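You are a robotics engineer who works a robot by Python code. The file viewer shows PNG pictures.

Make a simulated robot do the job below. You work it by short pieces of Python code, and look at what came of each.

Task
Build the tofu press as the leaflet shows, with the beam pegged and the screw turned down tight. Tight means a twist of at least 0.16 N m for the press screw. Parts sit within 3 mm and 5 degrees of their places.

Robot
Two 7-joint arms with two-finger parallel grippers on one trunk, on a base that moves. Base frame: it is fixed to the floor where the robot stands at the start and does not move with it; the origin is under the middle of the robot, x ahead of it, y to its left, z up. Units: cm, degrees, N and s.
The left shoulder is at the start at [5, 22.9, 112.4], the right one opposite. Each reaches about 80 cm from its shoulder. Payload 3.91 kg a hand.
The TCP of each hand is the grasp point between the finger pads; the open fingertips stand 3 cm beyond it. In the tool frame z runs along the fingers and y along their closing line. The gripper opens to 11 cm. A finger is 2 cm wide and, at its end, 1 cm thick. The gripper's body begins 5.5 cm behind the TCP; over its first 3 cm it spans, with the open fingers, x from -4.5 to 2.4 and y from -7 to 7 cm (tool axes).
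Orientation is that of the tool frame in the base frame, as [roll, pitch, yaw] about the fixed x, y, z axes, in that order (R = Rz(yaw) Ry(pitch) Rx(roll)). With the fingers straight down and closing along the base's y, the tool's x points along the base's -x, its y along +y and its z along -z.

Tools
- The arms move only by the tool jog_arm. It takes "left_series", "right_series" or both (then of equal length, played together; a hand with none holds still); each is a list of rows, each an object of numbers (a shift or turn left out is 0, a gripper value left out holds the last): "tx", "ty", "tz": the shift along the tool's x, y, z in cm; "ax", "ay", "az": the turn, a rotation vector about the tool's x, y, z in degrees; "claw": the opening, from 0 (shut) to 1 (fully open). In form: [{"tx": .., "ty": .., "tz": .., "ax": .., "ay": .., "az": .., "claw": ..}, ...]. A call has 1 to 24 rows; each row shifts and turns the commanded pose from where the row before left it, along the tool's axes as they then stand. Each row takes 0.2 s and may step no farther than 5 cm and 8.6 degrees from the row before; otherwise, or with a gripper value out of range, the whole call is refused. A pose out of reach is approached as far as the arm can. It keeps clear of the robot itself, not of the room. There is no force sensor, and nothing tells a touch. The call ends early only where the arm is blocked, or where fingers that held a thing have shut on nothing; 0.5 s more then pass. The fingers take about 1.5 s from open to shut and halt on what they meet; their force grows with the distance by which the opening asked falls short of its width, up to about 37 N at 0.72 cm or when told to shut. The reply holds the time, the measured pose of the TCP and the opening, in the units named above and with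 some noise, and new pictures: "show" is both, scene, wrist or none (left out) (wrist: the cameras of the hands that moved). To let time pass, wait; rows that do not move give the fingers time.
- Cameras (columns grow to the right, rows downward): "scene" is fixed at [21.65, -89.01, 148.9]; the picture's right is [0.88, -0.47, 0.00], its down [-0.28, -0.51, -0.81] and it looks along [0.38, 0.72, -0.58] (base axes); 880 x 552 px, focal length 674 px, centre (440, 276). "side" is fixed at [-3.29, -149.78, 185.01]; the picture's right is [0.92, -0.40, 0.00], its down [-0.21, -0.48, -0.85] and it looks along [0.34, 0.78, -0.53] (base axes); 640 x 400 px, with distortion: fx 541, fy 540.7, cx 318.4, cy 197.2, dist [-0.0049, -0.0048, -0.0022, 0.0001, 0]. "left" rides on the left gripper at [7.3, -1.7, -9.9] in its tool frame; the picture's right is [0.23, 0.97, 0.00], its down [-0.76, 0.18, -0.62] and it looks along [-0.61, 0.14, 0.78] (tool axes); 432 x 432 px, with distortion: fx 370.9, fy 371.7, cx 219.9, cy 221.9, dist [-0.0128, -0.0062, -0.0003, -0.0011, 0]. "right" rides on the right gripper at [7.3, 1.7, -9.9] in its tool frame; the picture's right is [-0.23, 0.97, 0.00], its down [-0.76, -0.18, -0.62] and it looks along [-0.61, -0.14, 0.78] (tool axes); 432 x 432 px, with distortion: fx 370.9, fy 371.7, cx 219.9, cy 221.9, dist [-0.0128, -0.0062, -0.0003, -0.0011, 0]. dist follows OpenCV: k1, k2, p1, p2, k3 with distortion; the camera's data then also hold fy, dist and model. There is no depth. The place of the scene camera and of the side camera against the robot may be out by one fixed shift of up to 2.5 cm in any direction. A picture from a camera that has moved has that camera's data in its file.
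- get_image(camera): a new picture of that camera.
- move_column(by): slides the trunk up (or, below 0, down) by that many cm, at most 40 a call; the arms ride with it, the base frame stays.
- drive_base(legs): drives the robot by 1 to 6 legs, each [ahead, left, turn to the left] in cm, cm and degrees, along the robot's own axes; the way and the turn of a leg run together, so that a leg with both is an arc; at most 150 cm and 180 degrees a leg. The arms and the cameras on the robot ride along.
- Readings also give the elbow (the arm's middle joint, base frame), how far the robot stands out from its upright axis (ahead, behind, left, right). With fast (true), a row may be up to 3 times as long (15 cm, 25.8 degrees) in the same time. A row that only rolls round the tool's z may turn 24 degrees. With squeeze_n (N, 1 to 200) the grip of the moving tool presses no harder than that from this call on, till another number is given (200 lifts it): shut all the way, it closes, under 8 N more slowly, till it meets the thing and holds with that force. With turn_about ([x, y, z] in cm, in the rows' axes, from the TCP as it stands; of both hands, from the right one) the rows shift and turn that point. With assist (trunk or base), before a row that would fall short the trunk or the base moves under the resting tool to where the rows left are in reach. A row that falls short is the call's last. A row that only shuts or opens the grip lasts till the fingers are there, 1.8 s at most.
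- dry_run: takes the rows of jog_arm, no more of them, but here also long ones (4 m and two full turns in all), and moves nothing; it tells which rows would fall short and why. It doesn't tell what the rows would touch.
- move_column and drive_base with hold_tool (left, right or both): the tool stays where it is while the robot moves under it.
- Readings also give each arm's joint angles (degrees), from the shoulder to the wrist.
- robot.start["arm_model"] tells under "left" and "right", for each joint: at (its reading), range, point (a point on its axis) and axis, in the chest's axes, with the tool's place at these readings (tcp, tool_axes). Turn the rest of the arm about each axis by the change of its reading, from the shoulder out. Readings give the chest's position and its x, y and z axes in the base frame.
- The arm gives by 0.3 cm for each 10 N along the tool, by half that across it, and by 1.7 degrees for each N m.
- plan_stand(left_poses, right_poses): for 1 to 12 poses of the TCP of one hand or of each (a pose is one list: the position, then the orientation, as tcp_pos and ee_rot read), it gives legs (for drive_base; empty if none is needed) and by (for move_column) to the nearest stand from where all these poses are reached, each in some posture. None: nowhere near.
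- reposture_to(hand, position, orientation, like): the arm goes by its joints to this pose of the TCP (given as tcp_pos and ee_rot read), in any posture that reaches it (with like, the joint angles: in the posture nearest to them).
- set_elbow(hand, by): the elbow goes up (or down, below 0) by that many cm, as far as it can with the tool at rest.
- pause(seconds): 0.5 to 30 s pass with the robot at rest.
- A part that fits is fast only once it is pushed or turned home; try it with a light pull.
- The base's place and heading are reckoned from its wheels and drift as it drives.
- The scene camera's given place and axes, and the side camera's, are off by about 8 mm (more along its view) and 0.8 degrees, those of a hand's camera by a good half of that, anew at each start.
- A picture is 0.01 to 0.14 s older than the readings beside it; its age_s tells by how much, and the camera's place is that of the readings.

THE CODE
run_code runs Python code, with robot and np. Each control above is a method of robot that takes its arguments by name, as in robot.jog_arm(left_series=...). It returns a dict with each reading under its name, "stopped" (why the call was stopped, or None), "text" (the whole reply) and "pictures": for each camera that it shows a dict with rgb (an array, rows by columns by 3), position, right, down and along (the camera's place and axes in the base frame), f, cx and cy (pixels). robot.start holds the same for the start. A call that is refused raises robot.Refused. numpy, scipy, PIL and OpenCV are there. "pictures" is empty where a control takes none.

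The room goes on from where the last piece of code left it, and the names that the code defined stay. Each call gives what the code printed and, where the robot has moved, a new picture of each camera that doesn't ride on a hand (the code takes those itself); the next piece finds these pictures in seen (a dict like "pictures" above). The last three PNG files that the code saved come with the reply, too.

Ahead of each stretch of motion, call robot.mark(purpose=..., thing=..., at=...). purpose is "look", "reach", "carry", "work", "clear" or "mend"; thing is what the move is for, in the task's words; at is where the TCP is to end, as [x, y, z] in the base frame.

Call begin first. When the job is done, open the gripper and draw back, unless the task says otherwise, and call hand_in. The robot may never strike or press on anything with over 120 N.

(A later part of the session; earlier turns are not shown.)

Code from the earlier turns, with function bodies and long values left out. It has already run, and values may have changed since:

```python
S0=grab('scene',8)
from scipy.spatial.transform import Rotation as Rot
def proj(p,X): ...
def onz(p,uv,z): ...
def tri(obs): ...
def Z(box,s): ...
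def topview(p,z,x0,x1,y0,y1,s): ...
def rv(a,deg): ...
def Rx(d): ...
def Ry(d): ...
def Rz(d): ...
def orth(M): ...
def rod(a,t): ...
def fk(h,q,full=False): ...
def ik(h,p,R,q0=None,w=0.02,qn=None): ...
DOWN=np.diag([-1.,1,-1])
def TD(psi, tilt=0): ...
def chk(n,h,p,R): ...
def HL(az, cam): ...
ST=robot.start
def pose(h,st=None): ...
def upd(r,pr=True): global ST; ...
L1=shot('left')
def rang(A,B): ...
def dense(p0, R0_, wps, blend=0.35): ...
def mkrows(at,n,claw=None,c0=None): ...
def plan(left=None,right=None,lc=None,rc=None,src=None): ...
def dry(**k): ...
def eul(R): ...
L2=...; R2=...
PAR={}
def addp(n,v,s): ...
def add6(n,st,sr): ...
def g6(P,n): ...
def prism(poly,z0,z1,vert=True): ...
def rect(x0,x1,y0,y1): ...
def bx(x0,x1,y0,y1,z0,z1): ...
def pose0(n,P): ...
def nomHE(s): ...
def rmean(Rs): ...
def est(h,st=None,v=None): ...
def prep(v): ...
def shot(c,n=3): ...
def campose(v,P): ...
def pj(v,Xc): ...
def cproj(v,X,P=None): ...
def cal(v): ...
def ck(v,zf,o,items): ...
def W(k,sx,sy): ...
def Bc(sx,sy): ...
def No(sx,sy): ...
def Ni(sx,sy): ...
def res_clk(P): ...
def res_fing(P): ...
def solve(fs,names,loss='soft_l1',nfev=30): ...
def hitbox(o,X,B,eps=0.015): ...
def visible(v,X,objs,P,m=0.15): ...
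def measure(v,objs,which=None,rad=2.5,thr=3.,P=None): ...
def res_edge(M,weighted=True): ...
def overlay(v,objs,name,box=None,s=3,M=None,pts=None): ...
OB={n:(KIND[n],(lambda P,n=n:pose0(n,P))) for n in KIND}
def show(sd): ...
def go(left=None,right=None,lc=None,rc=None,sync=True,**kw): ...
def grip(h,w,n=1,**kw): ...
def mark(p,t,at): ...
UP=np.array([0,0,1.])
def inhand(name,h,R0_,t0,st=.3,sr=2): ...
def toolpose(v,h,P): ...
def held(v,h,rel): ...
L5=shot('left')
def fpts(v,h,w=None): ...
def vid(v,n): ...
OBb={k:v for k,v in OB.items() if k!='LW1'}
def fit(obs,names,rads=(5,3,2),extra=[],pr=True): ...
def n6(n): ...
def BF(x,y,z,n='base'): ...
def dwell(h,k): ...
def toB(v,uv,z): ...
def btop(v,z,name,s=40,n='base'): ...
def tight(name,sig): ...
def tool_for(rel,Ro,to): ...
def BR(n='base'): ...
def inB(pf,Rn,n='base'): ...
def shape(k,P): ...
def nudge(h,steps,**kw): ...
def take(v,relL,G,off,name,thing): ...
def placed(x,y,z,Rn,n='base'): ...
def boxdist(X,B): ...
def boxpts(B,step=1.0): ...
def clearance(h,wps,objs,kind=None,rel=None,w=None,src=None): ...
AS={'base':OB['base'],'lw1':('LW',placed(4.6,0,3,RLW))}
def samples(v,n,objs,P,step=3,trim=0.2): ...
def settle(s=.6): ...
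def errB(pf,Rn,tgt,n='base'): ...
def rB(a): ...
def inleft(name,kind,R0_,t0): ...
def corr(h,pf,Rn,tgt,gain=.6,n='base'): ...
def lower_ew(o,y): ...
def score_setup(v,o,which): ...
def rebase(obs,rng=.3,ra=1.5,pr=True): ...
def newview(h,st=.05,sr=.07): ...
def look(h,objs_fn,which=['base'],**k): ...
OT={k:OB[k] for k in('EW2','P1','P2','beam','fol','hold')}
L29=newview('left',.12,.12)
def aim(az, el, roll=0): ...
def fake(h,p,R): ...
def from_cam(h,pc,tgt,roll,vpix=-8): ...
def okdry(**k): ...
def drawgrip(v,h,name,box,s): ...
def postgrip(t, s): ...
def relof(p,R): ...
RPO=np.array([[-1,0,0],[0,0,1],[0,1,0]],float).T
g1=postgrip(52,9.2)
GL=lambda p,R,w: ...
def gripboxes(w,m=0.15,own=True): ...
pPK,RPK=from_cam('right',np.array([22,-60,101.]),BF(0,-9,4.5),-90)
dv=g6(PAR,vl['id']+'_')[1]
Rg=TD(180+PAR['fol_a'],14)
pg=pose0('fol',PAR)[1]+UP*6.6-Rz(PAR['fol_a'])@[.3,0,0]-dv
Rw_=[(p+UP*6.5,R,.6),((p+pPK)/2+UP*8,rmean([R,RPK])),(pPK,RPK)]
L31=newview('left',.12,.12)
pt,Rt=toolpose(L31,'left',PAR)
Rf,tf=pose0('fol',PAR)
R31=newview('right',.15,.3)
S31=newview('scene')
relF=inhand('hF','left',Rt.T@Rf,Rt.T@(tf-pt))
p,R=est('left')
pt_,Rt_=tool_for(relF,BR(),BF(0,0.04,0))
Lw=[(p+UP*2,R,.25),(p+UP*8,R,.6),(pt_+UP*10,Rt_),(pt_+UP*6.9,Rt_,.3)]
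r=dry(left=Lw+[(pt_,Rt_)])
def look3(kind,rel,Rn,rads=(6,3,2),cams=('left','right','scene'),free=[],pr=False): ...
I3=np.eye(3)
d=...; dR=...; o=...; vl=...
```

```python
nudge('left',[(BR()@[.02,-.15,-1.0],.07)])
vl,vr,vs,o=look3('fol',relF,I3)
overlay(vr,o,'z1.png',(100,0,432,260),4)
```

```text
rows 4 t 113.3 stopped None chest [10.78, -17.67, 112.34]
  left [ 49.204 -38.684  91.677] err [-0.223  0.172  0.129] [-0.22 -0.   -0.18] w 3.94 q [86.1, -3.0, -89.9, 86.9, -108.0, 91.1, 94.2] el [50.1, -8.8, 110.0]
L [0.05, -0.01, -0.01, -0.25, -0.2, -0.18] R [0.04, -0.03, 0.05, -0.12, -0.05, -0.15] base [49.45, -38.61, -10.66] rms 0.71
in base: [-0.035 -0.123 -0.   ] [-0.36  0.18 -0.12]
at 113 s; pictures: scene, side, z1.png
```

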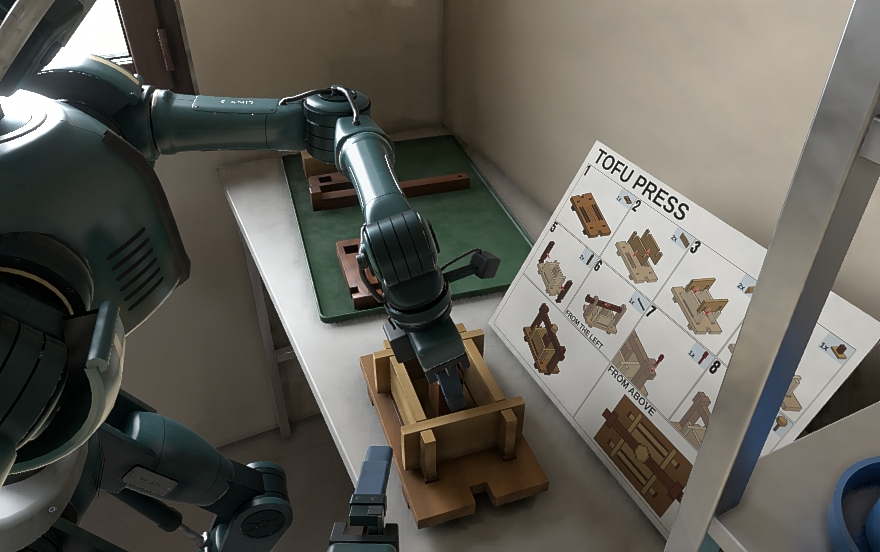

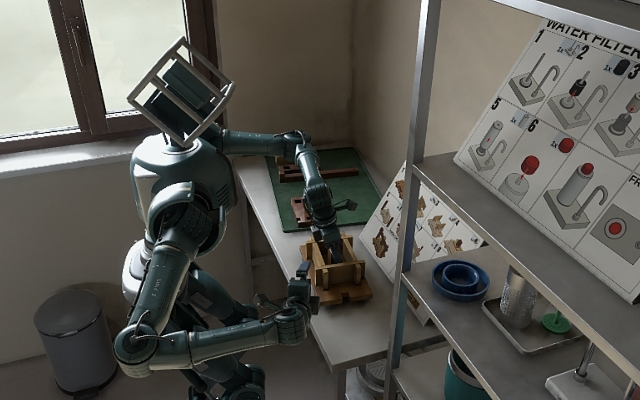

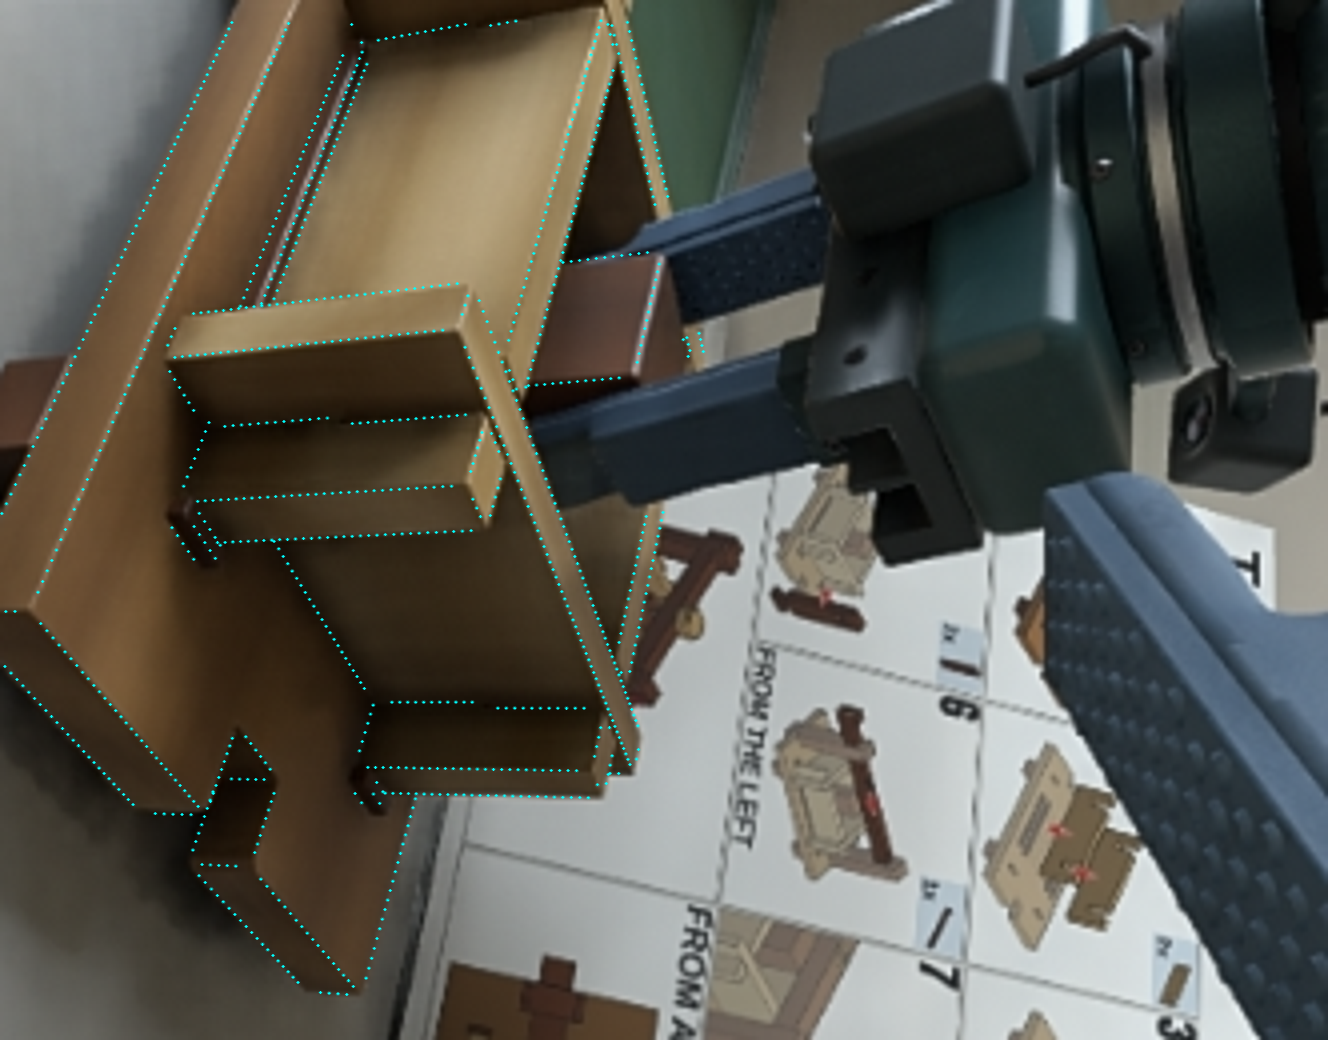

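```python
def dry(**k):
    o=plan(**k);print('rows',[len(v) for v in o.values()]);o2={}
    for key,rows in o.items():
        m=int(np.ceil(len(rows)/24));nr=[]
        for i in range(0,len(rows),m):
            p=np.zeros(3);R=np.eye(3)
            for r in rows[i:i+m]:
                p=p+R@[r['tx'],r['ty'],r['tz']];R=R@Rot.from_rotvec(np.radians([r['ax'],r['ay'],r['az']])).as_matrix()
            nr.append(dict(zip(['tx','ty','tz','ax','ay','az'],map(float,np.r_[p,np.degrees(Rot.from_matrix(R).as_rotvec())]))))
        o2[key]=nr
    r=robot.dry_run(**o2);print(r['text']);return r
AS['fol']=('fol',placed(-.03,-.1,0,I3))
Ro,to=pose0('P1',PAR);pg,Rg=to+Ro@g1[0],Ro@g1[1];print(pg)
p,R=est('left')
Lw=[(p+UP*7,R,.6),(pg+UP*6.5+Ro@[0,1.5,0],Rg)]
clearance('left',Lw+[(pg,Rg)],dict(AS,**OT),w=6.4)
pP,RP=tool_for(relof(*g1),BR()@RPO,BF(0,-11.9,-2.78))
chk('pick','left',pg,Rg)
zc=(Rg[:,2]+RP[:,2]);
def postpath(pg,Rg,pP,RP):
    Rm=rmean([Rg@Rz(-90),RP@Rz(90)]);out=BR()@[0,-3.0,0]
    return [(pg+UP*3,Rg,.25),(pg+UP*9+[0,-3,0],Rg@Rz(-10),.8),(np.array([51,-22,103.]),Rm),(pP+UP*12+BR()@[0,5,0],RP@Rz(12)),(pP+out+UP*7,RP,.7),(pP+out,RP,.4)]
Lc=postpath(pg,Rg,pP,RP)
clearance('left',Lc,dict(AS,**{k:OT[k] for k in OT if k!='P1'}),'P',relof(*g1),w=4.4,src=(pg,Rg))
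r=dry(left=Lw+[(pg,Rg)]+Lc+[(pP,RP)])
q=None
for w in Lw+[(pg,Rg)]+Lc+[(pP,RP)]:
    qq=np.array(ST['left_joint angles']) if q is None else q
    q,e,el=ik('left',w[0],w[1],q0=qq,qn=qq);print(q.round(0),round(e,2),el.round(0))
```

```text
[53.544 -1.451 85.113]
clear left hand {'base': (3.35, 0.0), 'lw1': (2.53, 0.0), 'lw2': (2.77, 0.42), 'ew1': (0.65, 0.0), 'ew2': (0.98, 0.0), 'fol': (1.2, 0.0), 'P1': (1.0, 0.97)} lowest 82.48
pick       l [ 23.  77. -44. 107. -54.  58. -84.] err 0.00 elbow [ 34.  31. 105.]
clear left hand {'lw1': (3.42, 1.0), 'lw2': (3.42, 1.0), 'fol': (2.3, 1.0)} lowest 82.48
clear left part {'base': (0.82, 0.97), 'lw1': (1.99, 0.82), 'lw2': (2.8, 0.82), 'ew1': (1.89, 0.8), 'ew2': (2.38, 0.57), 'fol': (1.13, 0.65)} lowest 82.39
rows [49]
every row is in reach
[ 97.  -3. -88.  86. -98.  93.  94.] 0.0 [ 50.  -8. 116.]
[ 73.  86. -89. 110. -43.  59. -85.] 0.0 [ 34.  32. 111.]
[ 63.  80. -90. 107. -43.  52. -92.] 0.0 [ 36.  31. 109.]
[ 68.  82. -90. 109. -44.  54. -87.] 0.0 [ 35.  31. 110.]
[ 77.  82. -89. 114. -46.  56. -64.] 0.0 [ 36.  31. 111.]
[ 96.  53. -89. 119. -66.  52.  64.] 0.0 [ 47.  20. 114.]
[106.   8. -95.  89. -69.  50. 160.] 0.01 [ 51.  -2. 121.]
[100.  -7. -97.  73. -72.  48. 171.] 0.0 [ 49. -10. 118.]
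[  93.   -8. -102.   73.  -78.   42.  171.] 0.0 [ 50. -11. 114.]
[  98.   -3. -107.   80.  -72.   36.  171.] 0.0 [ 50.  -8. 116.]
at 113 s; pictures: scene, side
```

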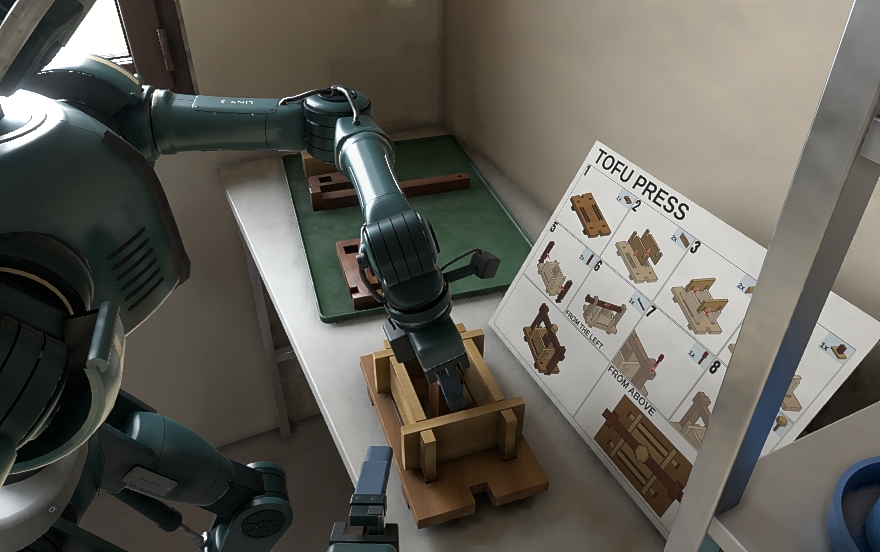

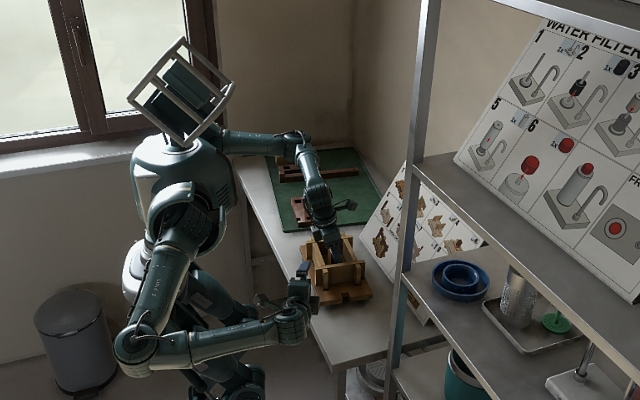

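```python
mark('clear','follower',p+UP*7)
grip('left',5.6)
p,R=est('left')
mark('reach','post',pg)
go(left=[(p+UP*7.5,R,.6),(pg+UP*6+Ro@[0,1.0,0],Rg)],lc=(6.6,.3))
L33=newview('left',.2,.3);M=fit([(L33,dict(OT,**AS),['P1'])],n6(L33['id']),rads=(7,4,2));print([round(PAR[k],2) for k in n6(L33['id'])]);overlay(L33,dict(OT,**AS),'z1.png')
```

```text
grip left t 113.8 None w 5.61 moved [ 0.019 -0.016 -0.051] [-0.    0.    0.03]
rows 16 t 117.5 stopped None chest [10.79, -17.7, 112.33]
  left [53.96  -0.336 91.165] err [0.2   0.138 0.051] [-0.14  0.04 -0.02] w 6.65 q [61.2, 84.7, -77.2, 109.5, -43.9, 59.4, -84.1] el [33.88, 31.75, 110.35]

rms [('left', 'P1', 301, 0.21)]
[0.06, -0.05, -0.06, -0.05, 0.01, 0.07]
at 117 s; pictures: scene, side, z1.png
```

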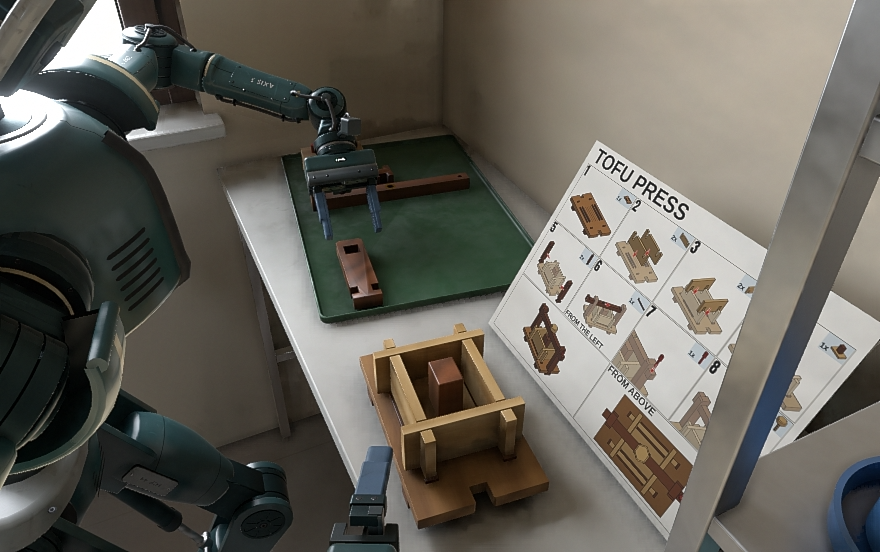

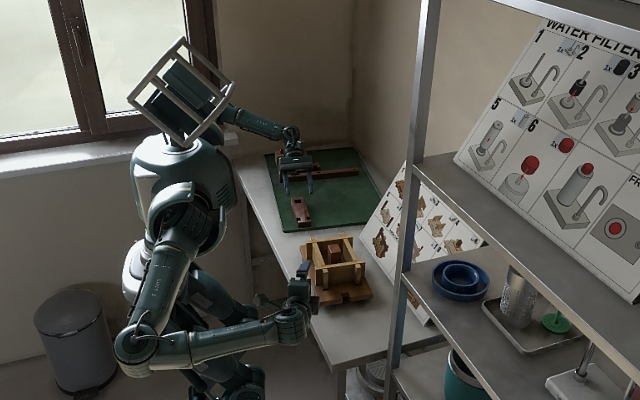

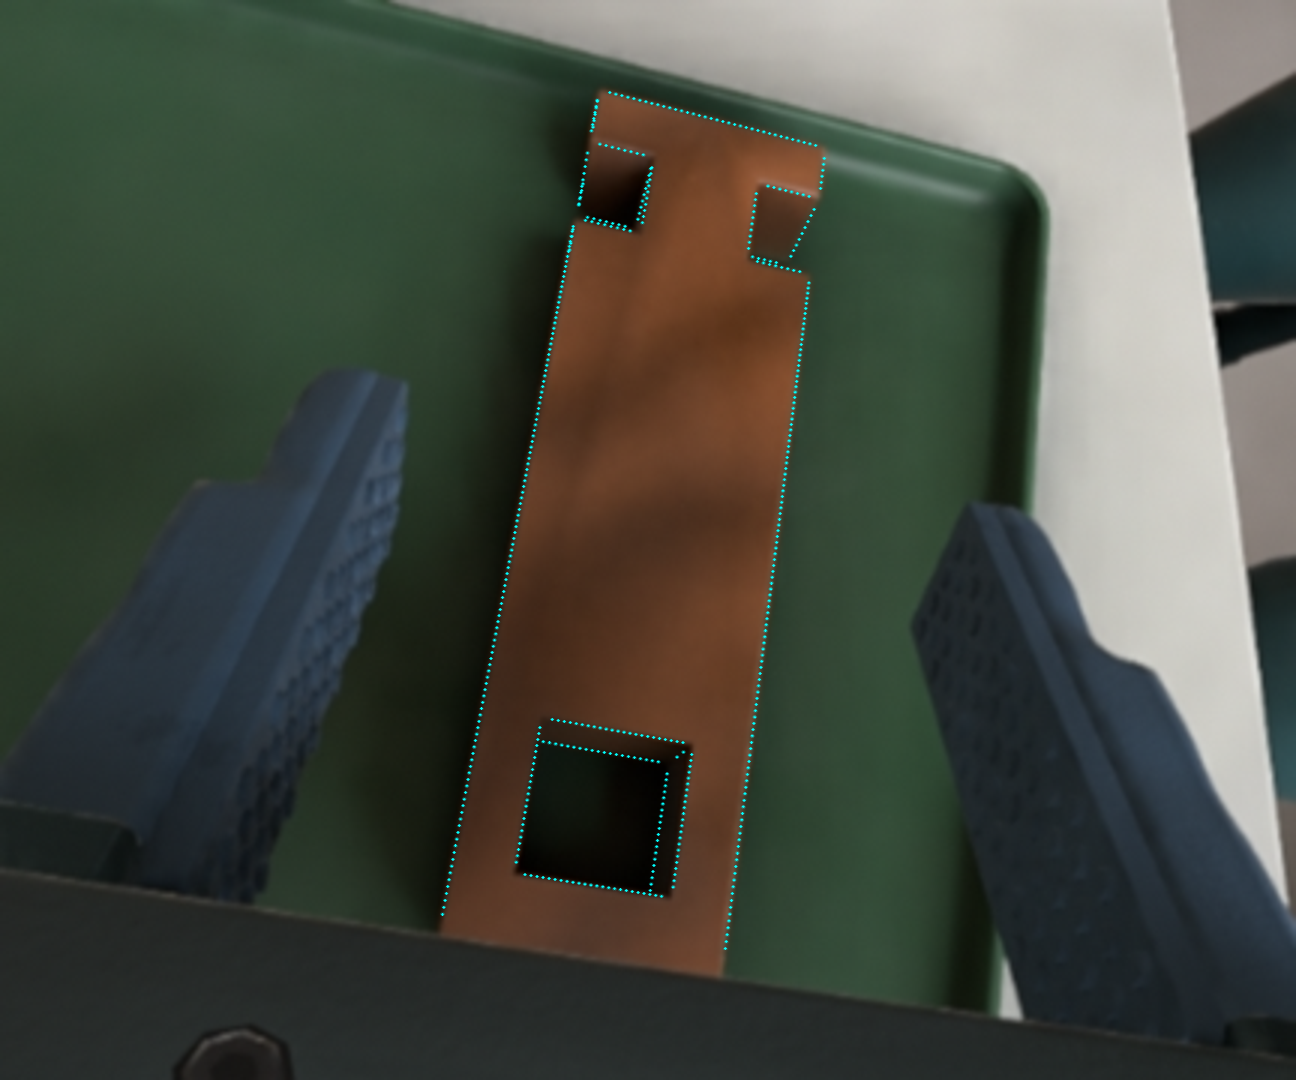

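```python
dv=g6(PAR,L33['id']+'_')[1]
go(left=[(pg-dv+UP*2,Rg,.4),(pg-dv,Rg,.2)])
L34=newview('left',.15,.15);M=fit([(L34,OT,['P1'])],n6(L34['id']),rads=(7,4,2));print([round(PAR[k],2) for k in n6(L34['id'])])
pt,Rt=toolpose(L34,'left',PAR);t_=Rt.T@(to-pt);print(t_,relof(*g1)(PAR)[1],np.degrees(Rot.from_matrix(Rt.T@Rg).as_rotvec()))
ay=np.degrees(Rot.from_matrix(Rt.T@Rg).as_rotvec())[1]
relP=inhand('hP1','left',Ry(ay)@g1[1].T,[t_[0],0,t_[2]]);tight('hP1',[.08,.03,.08,.1,.3,.1])
grip('left',0);assert 4.1<ST['left_width']<4.6
p,R=est('left')
mark('carry','post',pP)
go(left=[(p+UP*3,R,.25)],lc=0)
L35=newview('left');overlay(L34,OT,'z1.png',s=2);overlay(L35,{'w':('P',held(L35,'left',relP))},'z2.png',s=2)
```

```text
rows 5 t 118.8 stopped None chest [10.86, -17.85, 112.47]
  left [53.509 -1.644 85.133] err [ 0.02  -0.247 -0.036] [ 0.01 -0.04 -0.03] w 6.65 q [58.5, 80.1, -84.4, 106.5, -44.4, 52.0, -90.7] el [35.59, 30.78, 109.16]

rms [('left', 'P1', 316, 0.36)]
[0.02, 0.05, -0.0, 0.02, 0.17, 0.05]
[5.457 0.041 9.667] [5.554 0.    9.765] [0.066 0.012 0.138]
grip left t 120.0 None w 4.36 moved [ 0.005 -0.005 -0.005] [0.06 0.06 0.04]
rows 3 t 121.0 stopped None chest [10.87, -17.85, 112.47]
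  left [53.461 -1.572 88.173] err [-0.053  0.077  0.044] [ 0.05  0.03 -0.03] w 4.36 q [60.9, 82.4, -82.2, 109.3, -45.0, 54.6, -86.4] el [34.79, 31.21, 110.01]
at 121 s; pictures: scene, side, z1.png, z2.png
```

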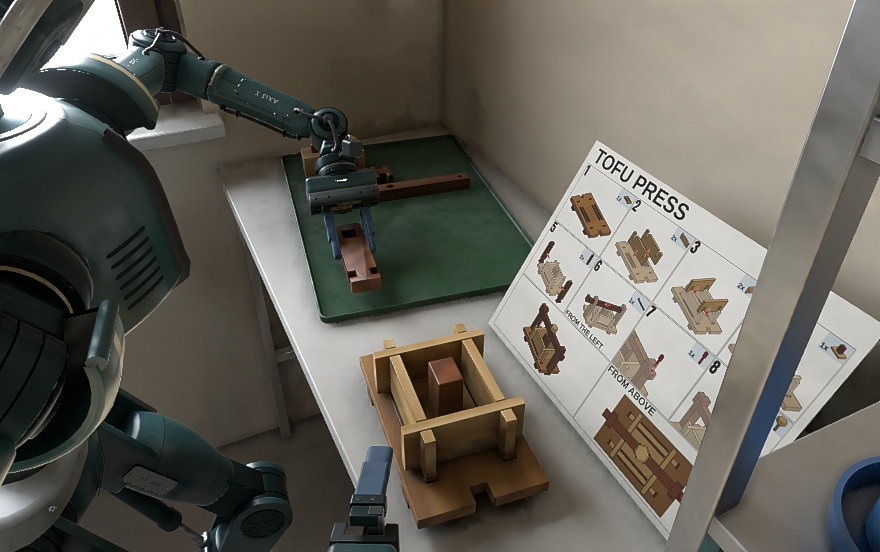

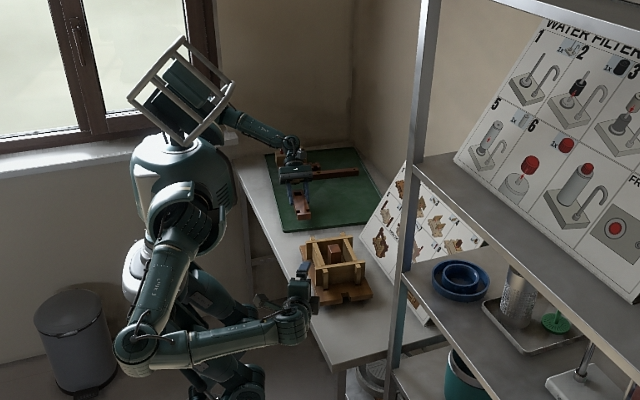

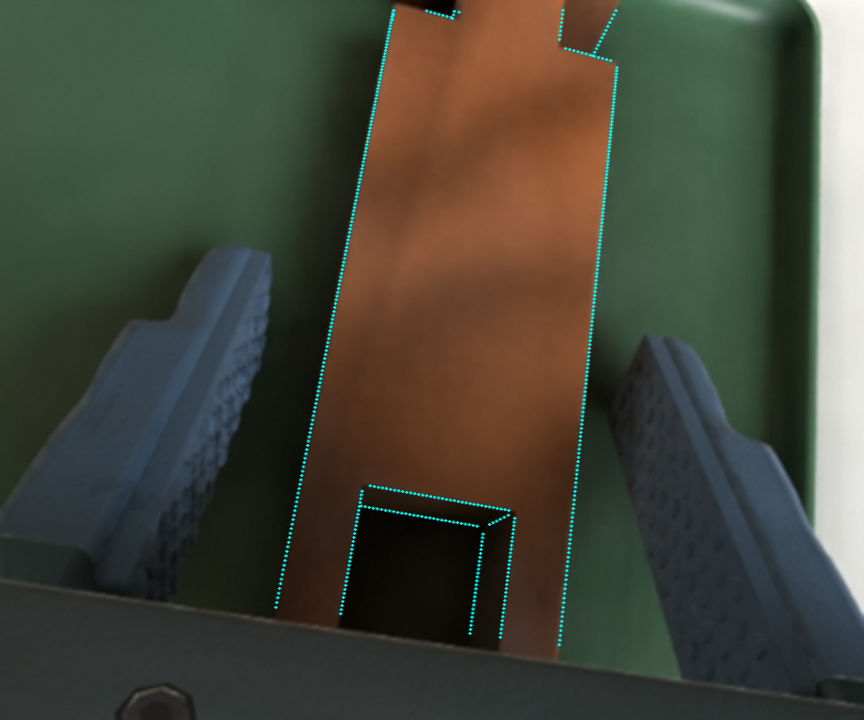

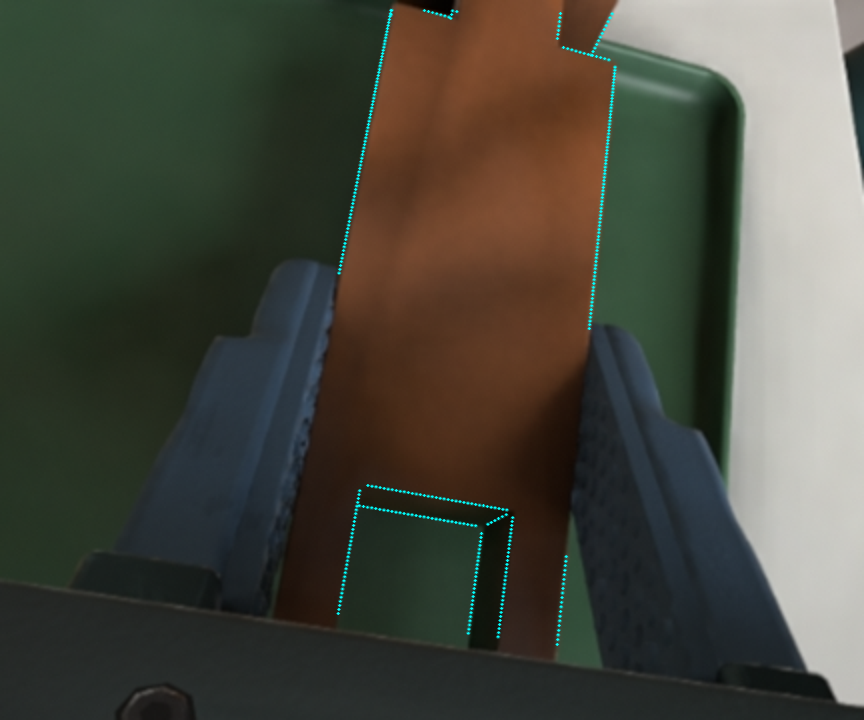

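```python
OT.pop('P1')
pP,RP=tool_for(relP,BR()@RPO,BF(0,-11.9,-2.75));p,R=est('left');out=BR()@[0,-3.0,0]
Rm=rmean([R@Rz(-90),RP@Rz(90)])
Lc=[(p+UP*4+[0,-2,0],R@Rz(-8),.8),(np.array([51,-21,104.]),Rm),(pP+UP*13.5+BR()@[0,5,0],RP@Rz(15)),(pP+out+UP*8,RP,.7),(pP+out+UP*2,RP,.6),(pP+out+UP*.4,RP,.2)]
clearance('left',Lc,dict(AS,**OT),'P',relP)
r=dry(left=Lc+[(pP,RP)])
if 'every row is in reach' in r:
    go(left=Lc,lc=0)
    vl,vr,vs,o=look3('P',relP,RPO,rads=(8,4,2),free=n6('hP1'),pr=True)
    overlay(vl,o,'z1.png',s=2);overlay(vr,o,'z2.png',(80,130,330,300),6);overlay(vs,o,'z3.png',(440,380,560,550),6)
```

```text
clear left hand {'lw1': (3.71, 1.0), 'lw2': (3.71, 1.0), 'fol': (2.59, 1.0)} lowest 85.53
clear left part {'base': (0.82, 0.95), 'lw1': (2.91, 0.8), 'lw2': (3.49, 0.8), 'ew1': (3.16, 0.78), 'ew2': (3.58, 0.53), 'fol': (2.5, 0.6)} lowest 82.82
rows [29]
every row is in reach
rows 29 t 127.5 stopped None chest [10.87, -17.86, 112.48]
  left [ 46.977 -51.758  93.732] err [-0.026 -0.126 -0.061] [ 0.1  -0.12 -0.15] w 4.36 q [96.8, -8.4, -105.8, 72.9, -71.7, 38.6, 169.3] el [49.11, -11.01, 115.87]
base_x=49.45±0.01, base_y=-38.60±0.01, base_a=-10.61±0.04, hP1_0=-0.01±0.01, hP1_1=0.01±0.00, hP1_2=0.01±0.01, hP1_3=0.08±0.06, hP1_4=-0.13±0.10, hP1_5=0.11±0.07
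rms [('left', 'base', 35, 0.09), ('left', 'w', 283, 0.48), ('right', 'base', 185, 0.59), ('right', 'lw1', 51, 0.4), ('right', 'lw2', 116, 0.46), ('right', 'ew1', 134, 0.56), ('right', 'ew2', 53, 0.52), ('right', 'fol', 36, 0.84), ('right', 'w', 243, 0.5), ('scene', 'base', 69, 0.45), ('scene', 'lw1', 2, 0.24), ('scene', 'lw2', 60, 0.67), ('scene', 'ew1', 63, 0.32), ('scene', 'ew2', 27, 0.52), ('scene', 'fol', 4, 1.32), ('scene', 'w', 138, 0.53)]
L [0.11, 0.03, 0.02, -0.02, 0.18, -0.24] R [0.01, 0.0, 0.05, -0.09, -0.07, -0.1] base [49.45, -38.6, -10.61] rms 0.52
in base: [  0.035 -15.04   -2.388] [-0.1   0.06 -0.58]
at 128 s; pictures: scene, side, z1.png, z2.png, z3.png
```

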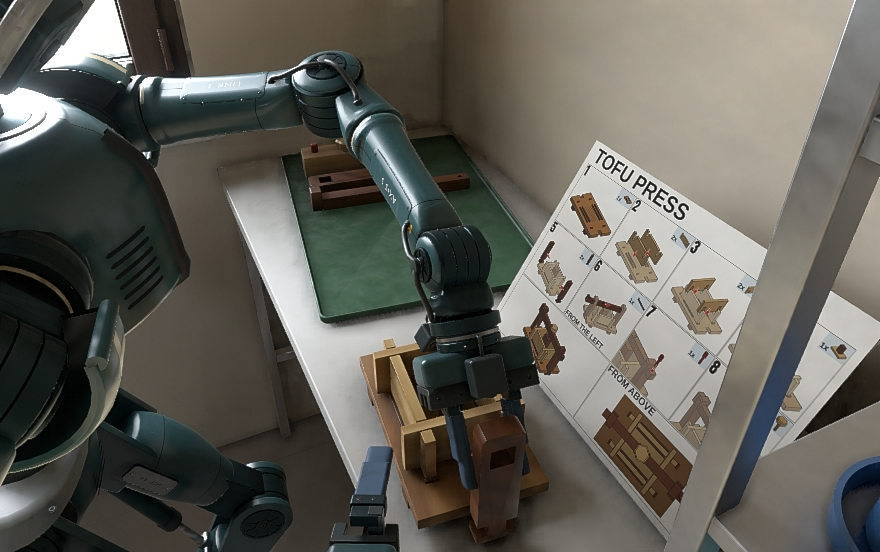

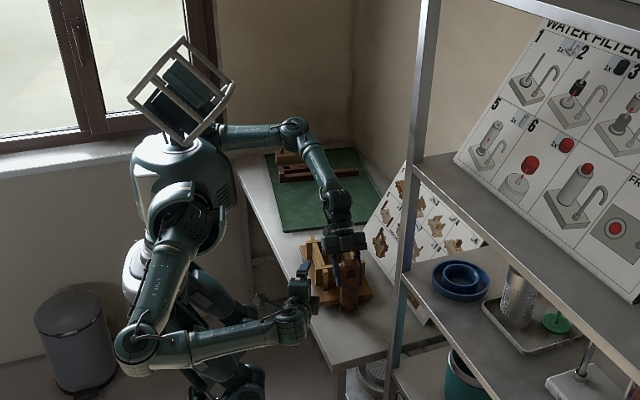

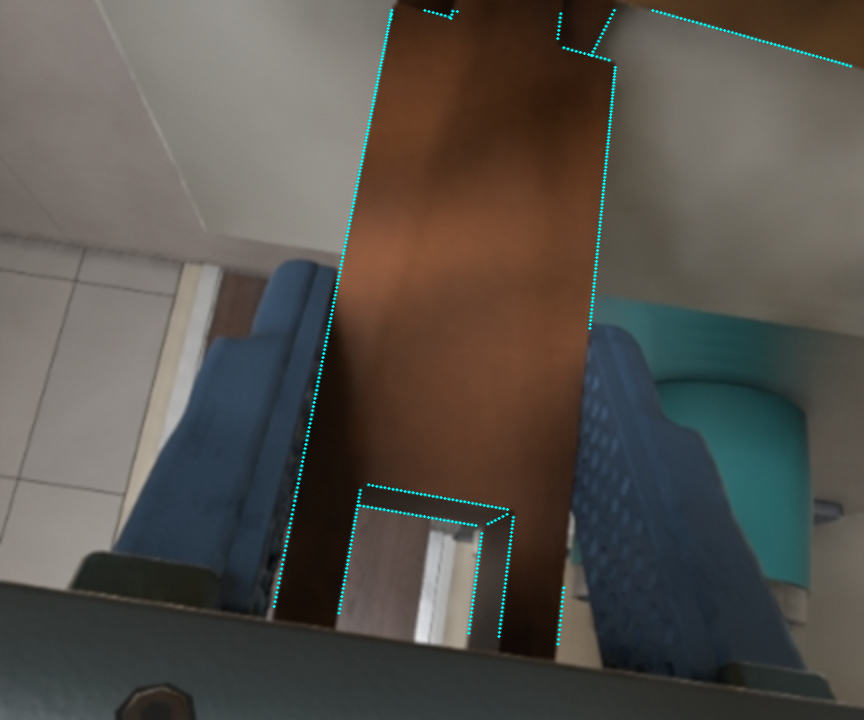

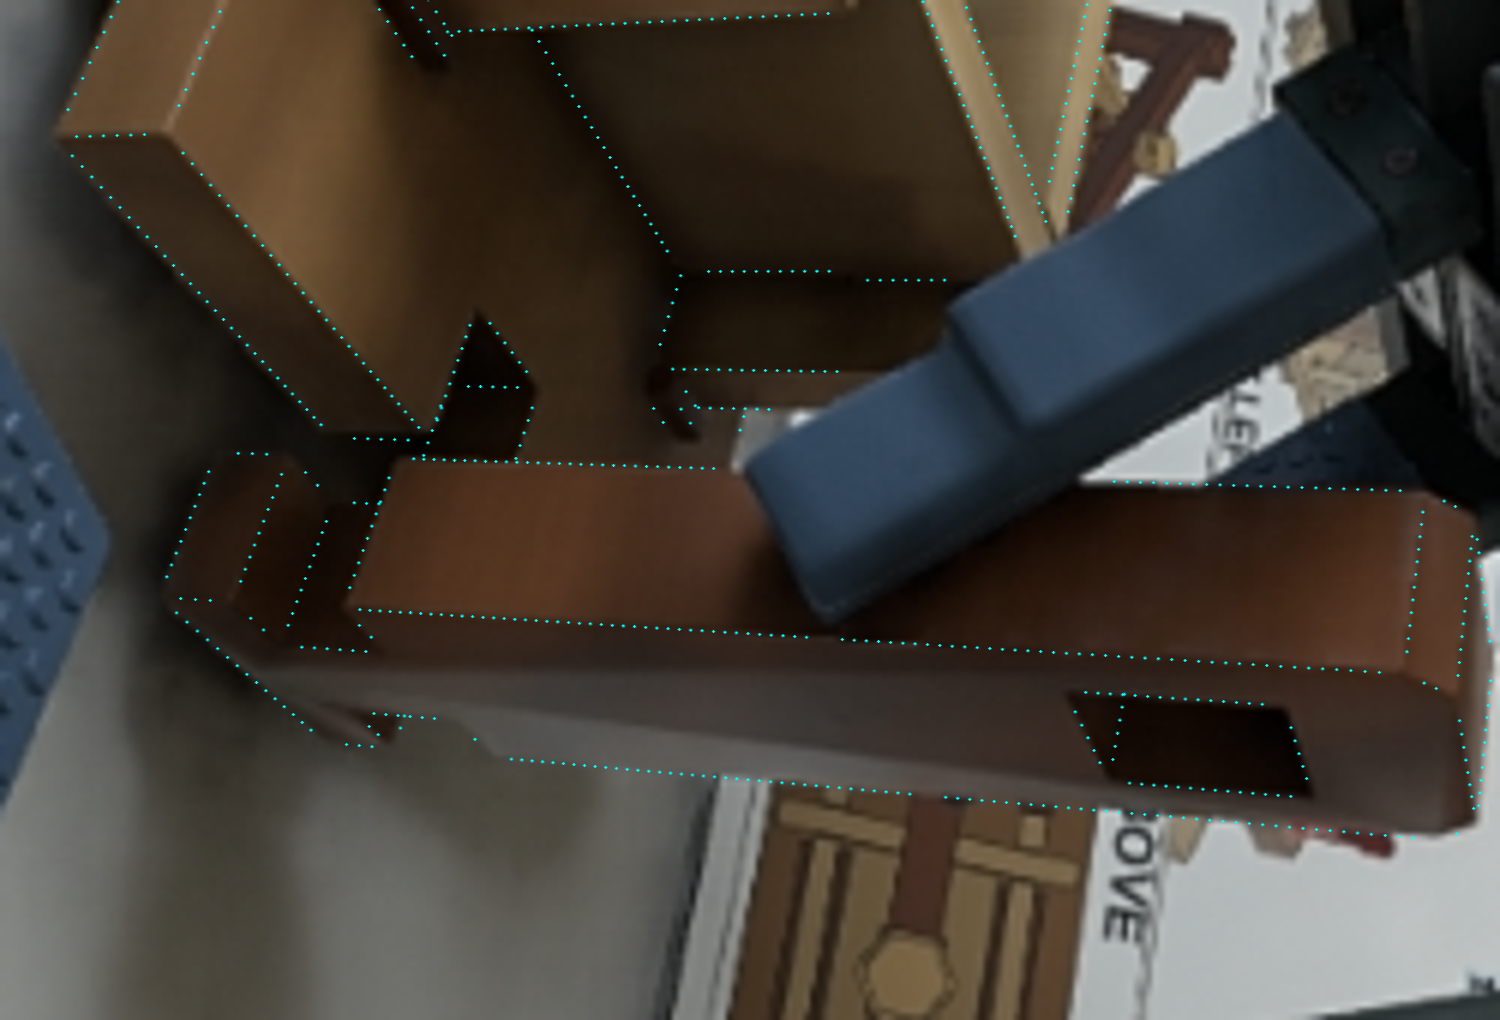

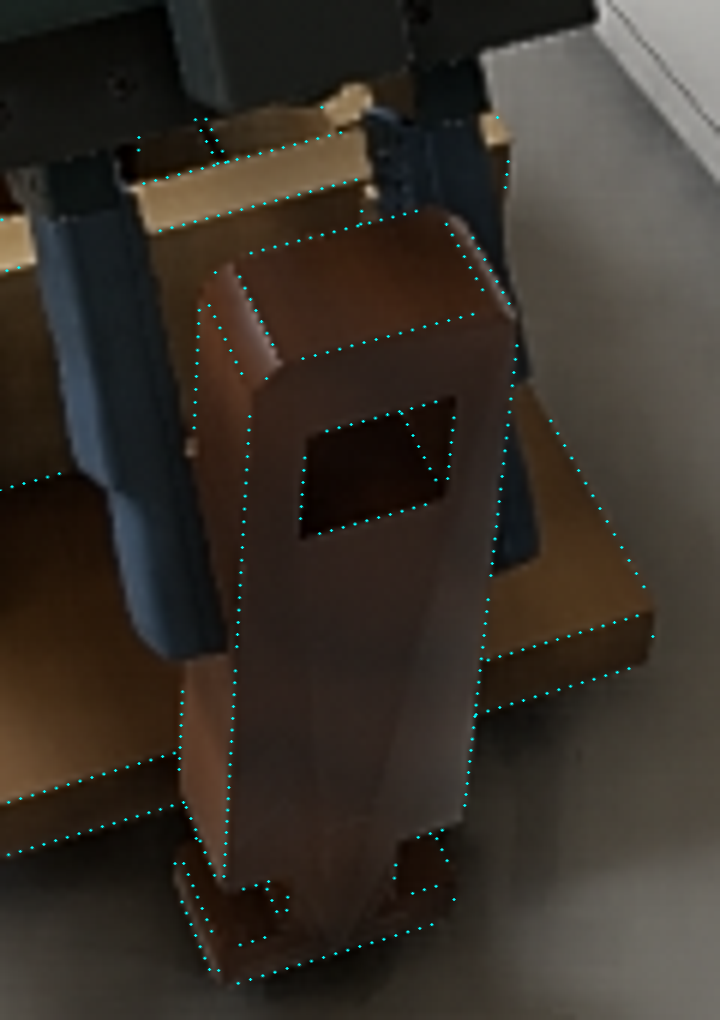

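```python
M=fit([(L33,{'P1':OB['P1']},None),(L2,OB,['P1']),(L5,OBb,['P1']),(L29,OT,['P2']),(L1,OB,['P2'])],['pf','pn','pnw','ph1','ph2','phw','pl'],rads=(2,2),pr=True)
AS0={k:AS[k] for k in AS if k!='fol'}
M=fit([(R31,AS0,['base']),(S31,AS0,['base']),(vr,o,['base'])],['bt']+n6(R31['id']),rads=(2,2))
ZP=-(PAR['pf']+PAR['pn'])/2-PAR['bt']/2;print(ZP)
d,dR=corr('left',o['w'][1],RPO,[0,-14.35,ZP],gain=.7)
nudge('left',[(d,.06,dR)])
vl,vr,vs,o=look3('P',relP,RPO)
overlay(vr,o,'z2.png',(100,170,200,270),10)
```

```text
pf=1.16±0.01, pn=2.78±0.01, pnw=2.01±0.01, ph1=11.79±0.00, ph2=14.26±0.00, phw=2.47±0.01, pl=16.10±0.01
rms [('left', 'P1', 301, 0.2), ('left', 'P1', 240, 0.37), ('left', 'P1', 285, 0.34), ('left', 'P2', 138, 0.36), ('left', 'P2', 199, 0.47)]
bt=1.62±0.01
rms [('right', 'base', 230, 0.4), ('scene', 'base', 132, 0.55), ('right', 'base', 183, 0.39)]
-2.78269892752599
rows 3 t 128.6 stopped None chest [10.86, -17.86, 112.48]
  left [ 47.071 -51.061  93.306] err [-0.002 -0.104 -0.094] [ 0.03 -0.1  -0.11] w 4.36 q [97.2, -7.2, -106.8, 75.1, -72.6, 37.3, 170.9] el [49.41, -10.12, 115.66]
L [0.04, 0.04, 0.03, -0.22, 0.27, 0.13] R [-0.02, 0.0, 0.05, -0.13, -0.14, -0.13] base [49.46, -38.6, -10.58] rms 0.49
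in base: [ -0.072 -14.304  -2.788] [-0.3   0.11  0.2 ]
at 129 s; pictures: scene, side, z2.png
```

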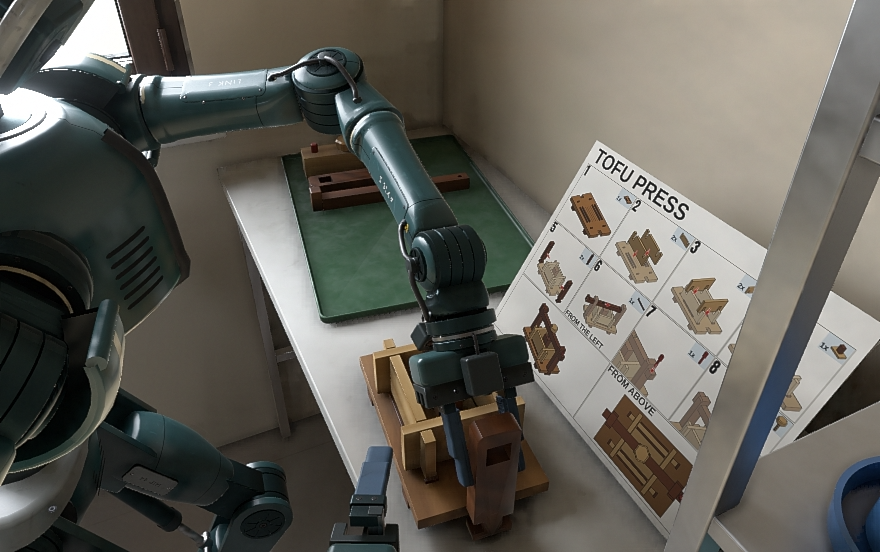

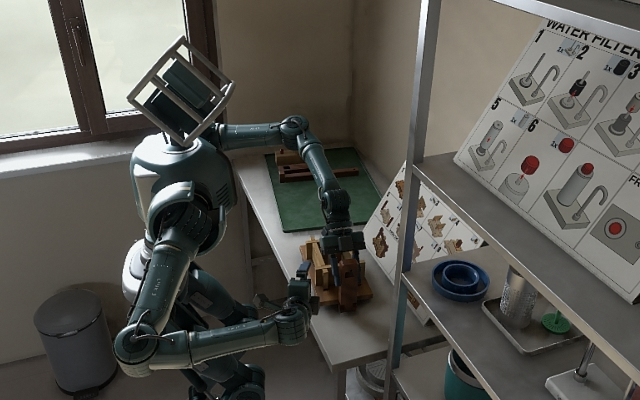

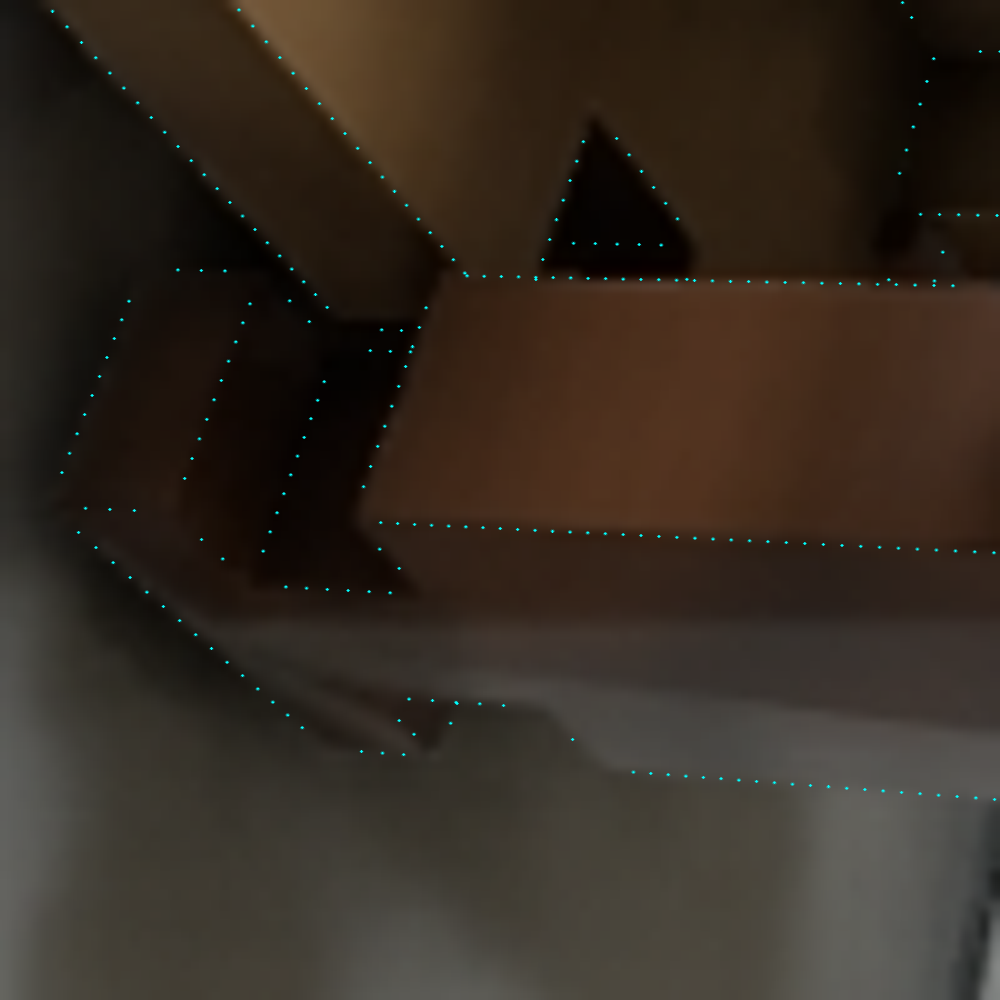

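```python
mark('work','post',pP)
nudge('left',[(BR()@[.06,.08,.06],.02),(BR()@[0,.34,0],.03)])
vl,vr,vs,o=look3('P',relP,RPO)
def bright(v,g=.6): 
    w=dict(v);w['rgb']=np.clip((v['rgb']/255.)**g*300,0,255).astype(np.uint8);return w
overlay(bright(vr),o,'z2.png',(100,170,200,270),10)
```

```text
rows 6 t 130.0 stopped None chest [10.86, -17.88, 112.48]
  left [ 47.043 -50.724  93.256] err [-0.166 -0.168 -0.204] [-0.31 -0.07 -0.23] w 4.36 q [97.2, -6.4, -107.0, 76.2, -72.9, 36.6, 171.1] el [49.81, -9.94, 115.88]
L [0.06, 0.09, 0.01, -0.23, 0.42, 0.37] R [-0.0, -0.01, 0.06, -0.1, -0.03, -0.08] base [49.46, -38.47, -10.53] rms 0.53
in base: [ -0.09  -14.17   -2.855] [-0.64  0.22  0.32]
at 130 s; pictures: scene, side, z2.png
```

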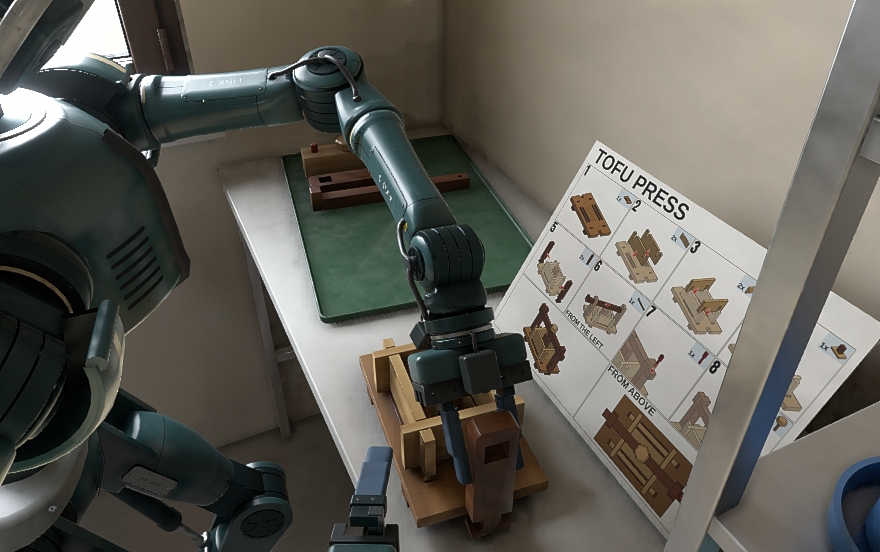

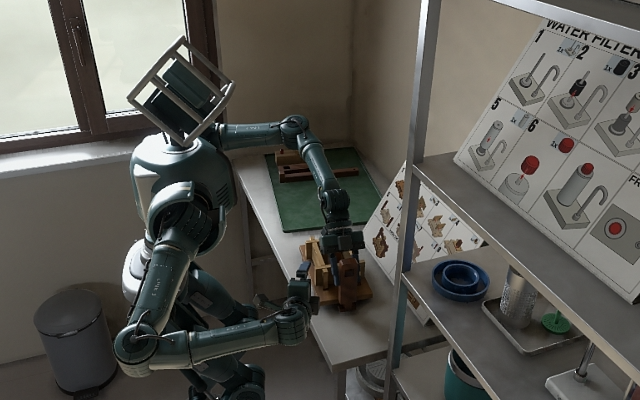

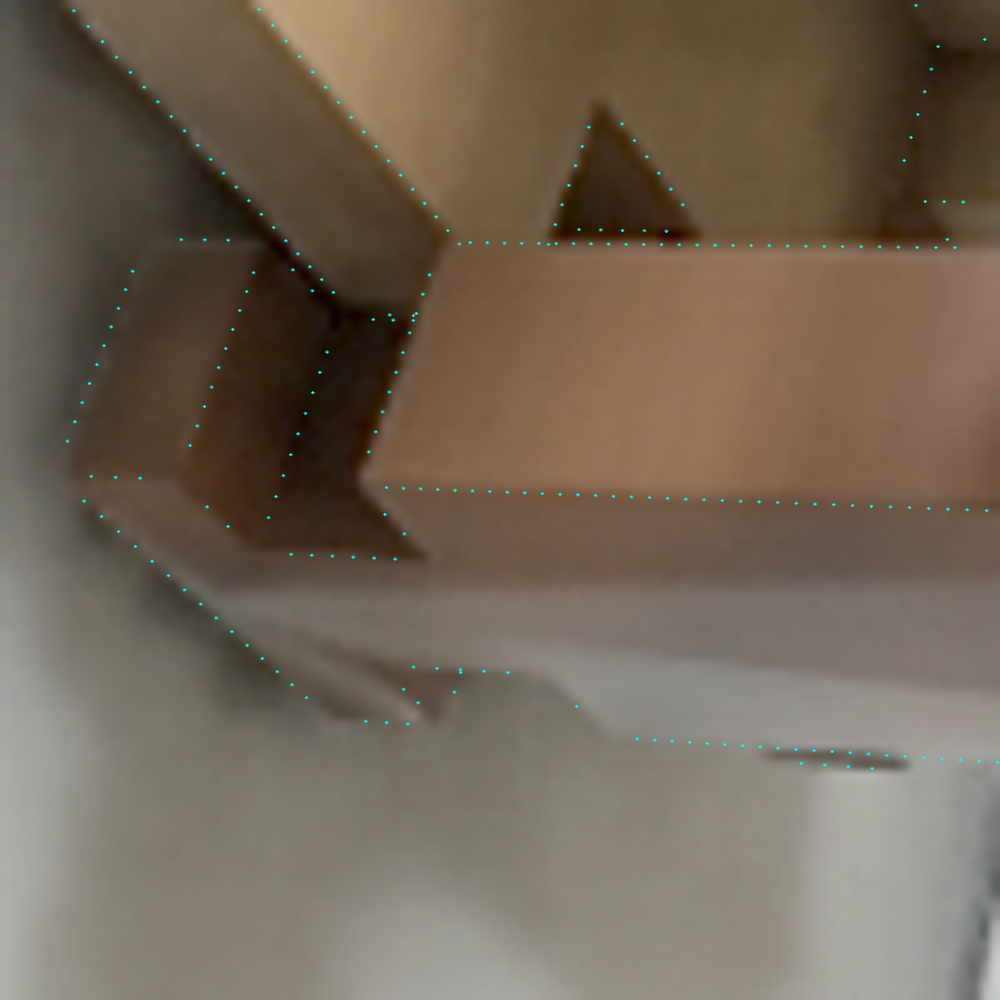

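```python
nudge('left',[(BR()@[.09,.06,.2],.008)])
vl,vr,vs,o=look3('P',relP,RPO)
overlay(bright(vr),o,'z2.png',(100,170,200,270),10)
```

```text
rows 7 t 131.6 stopped None chest [10.88, -17.88, 112.47]
  left [ 47.105 -50.582  93.419] err [-0.204 -0.069 -0.241] [ 0.   -0.08 -0.18] w 4.36 q [97.4, -6.3, -106.8, 76.1, -72.5, 37.2, 170.8] el [49.79, -9.69, 115.77]
L [0.12, 0.05, 0.02, -0.31, 0.34, 0.17] R [0.02, -0.0, 0.04, -0.13, -0.11, -0.03] base [49.48, -38.31, -10.45] rms 0.53
in base: [  0.012 -14.15   -2.683] [-0.38  0.18  0.06]
at 132 s; pictures: scene, side, z2.png
```

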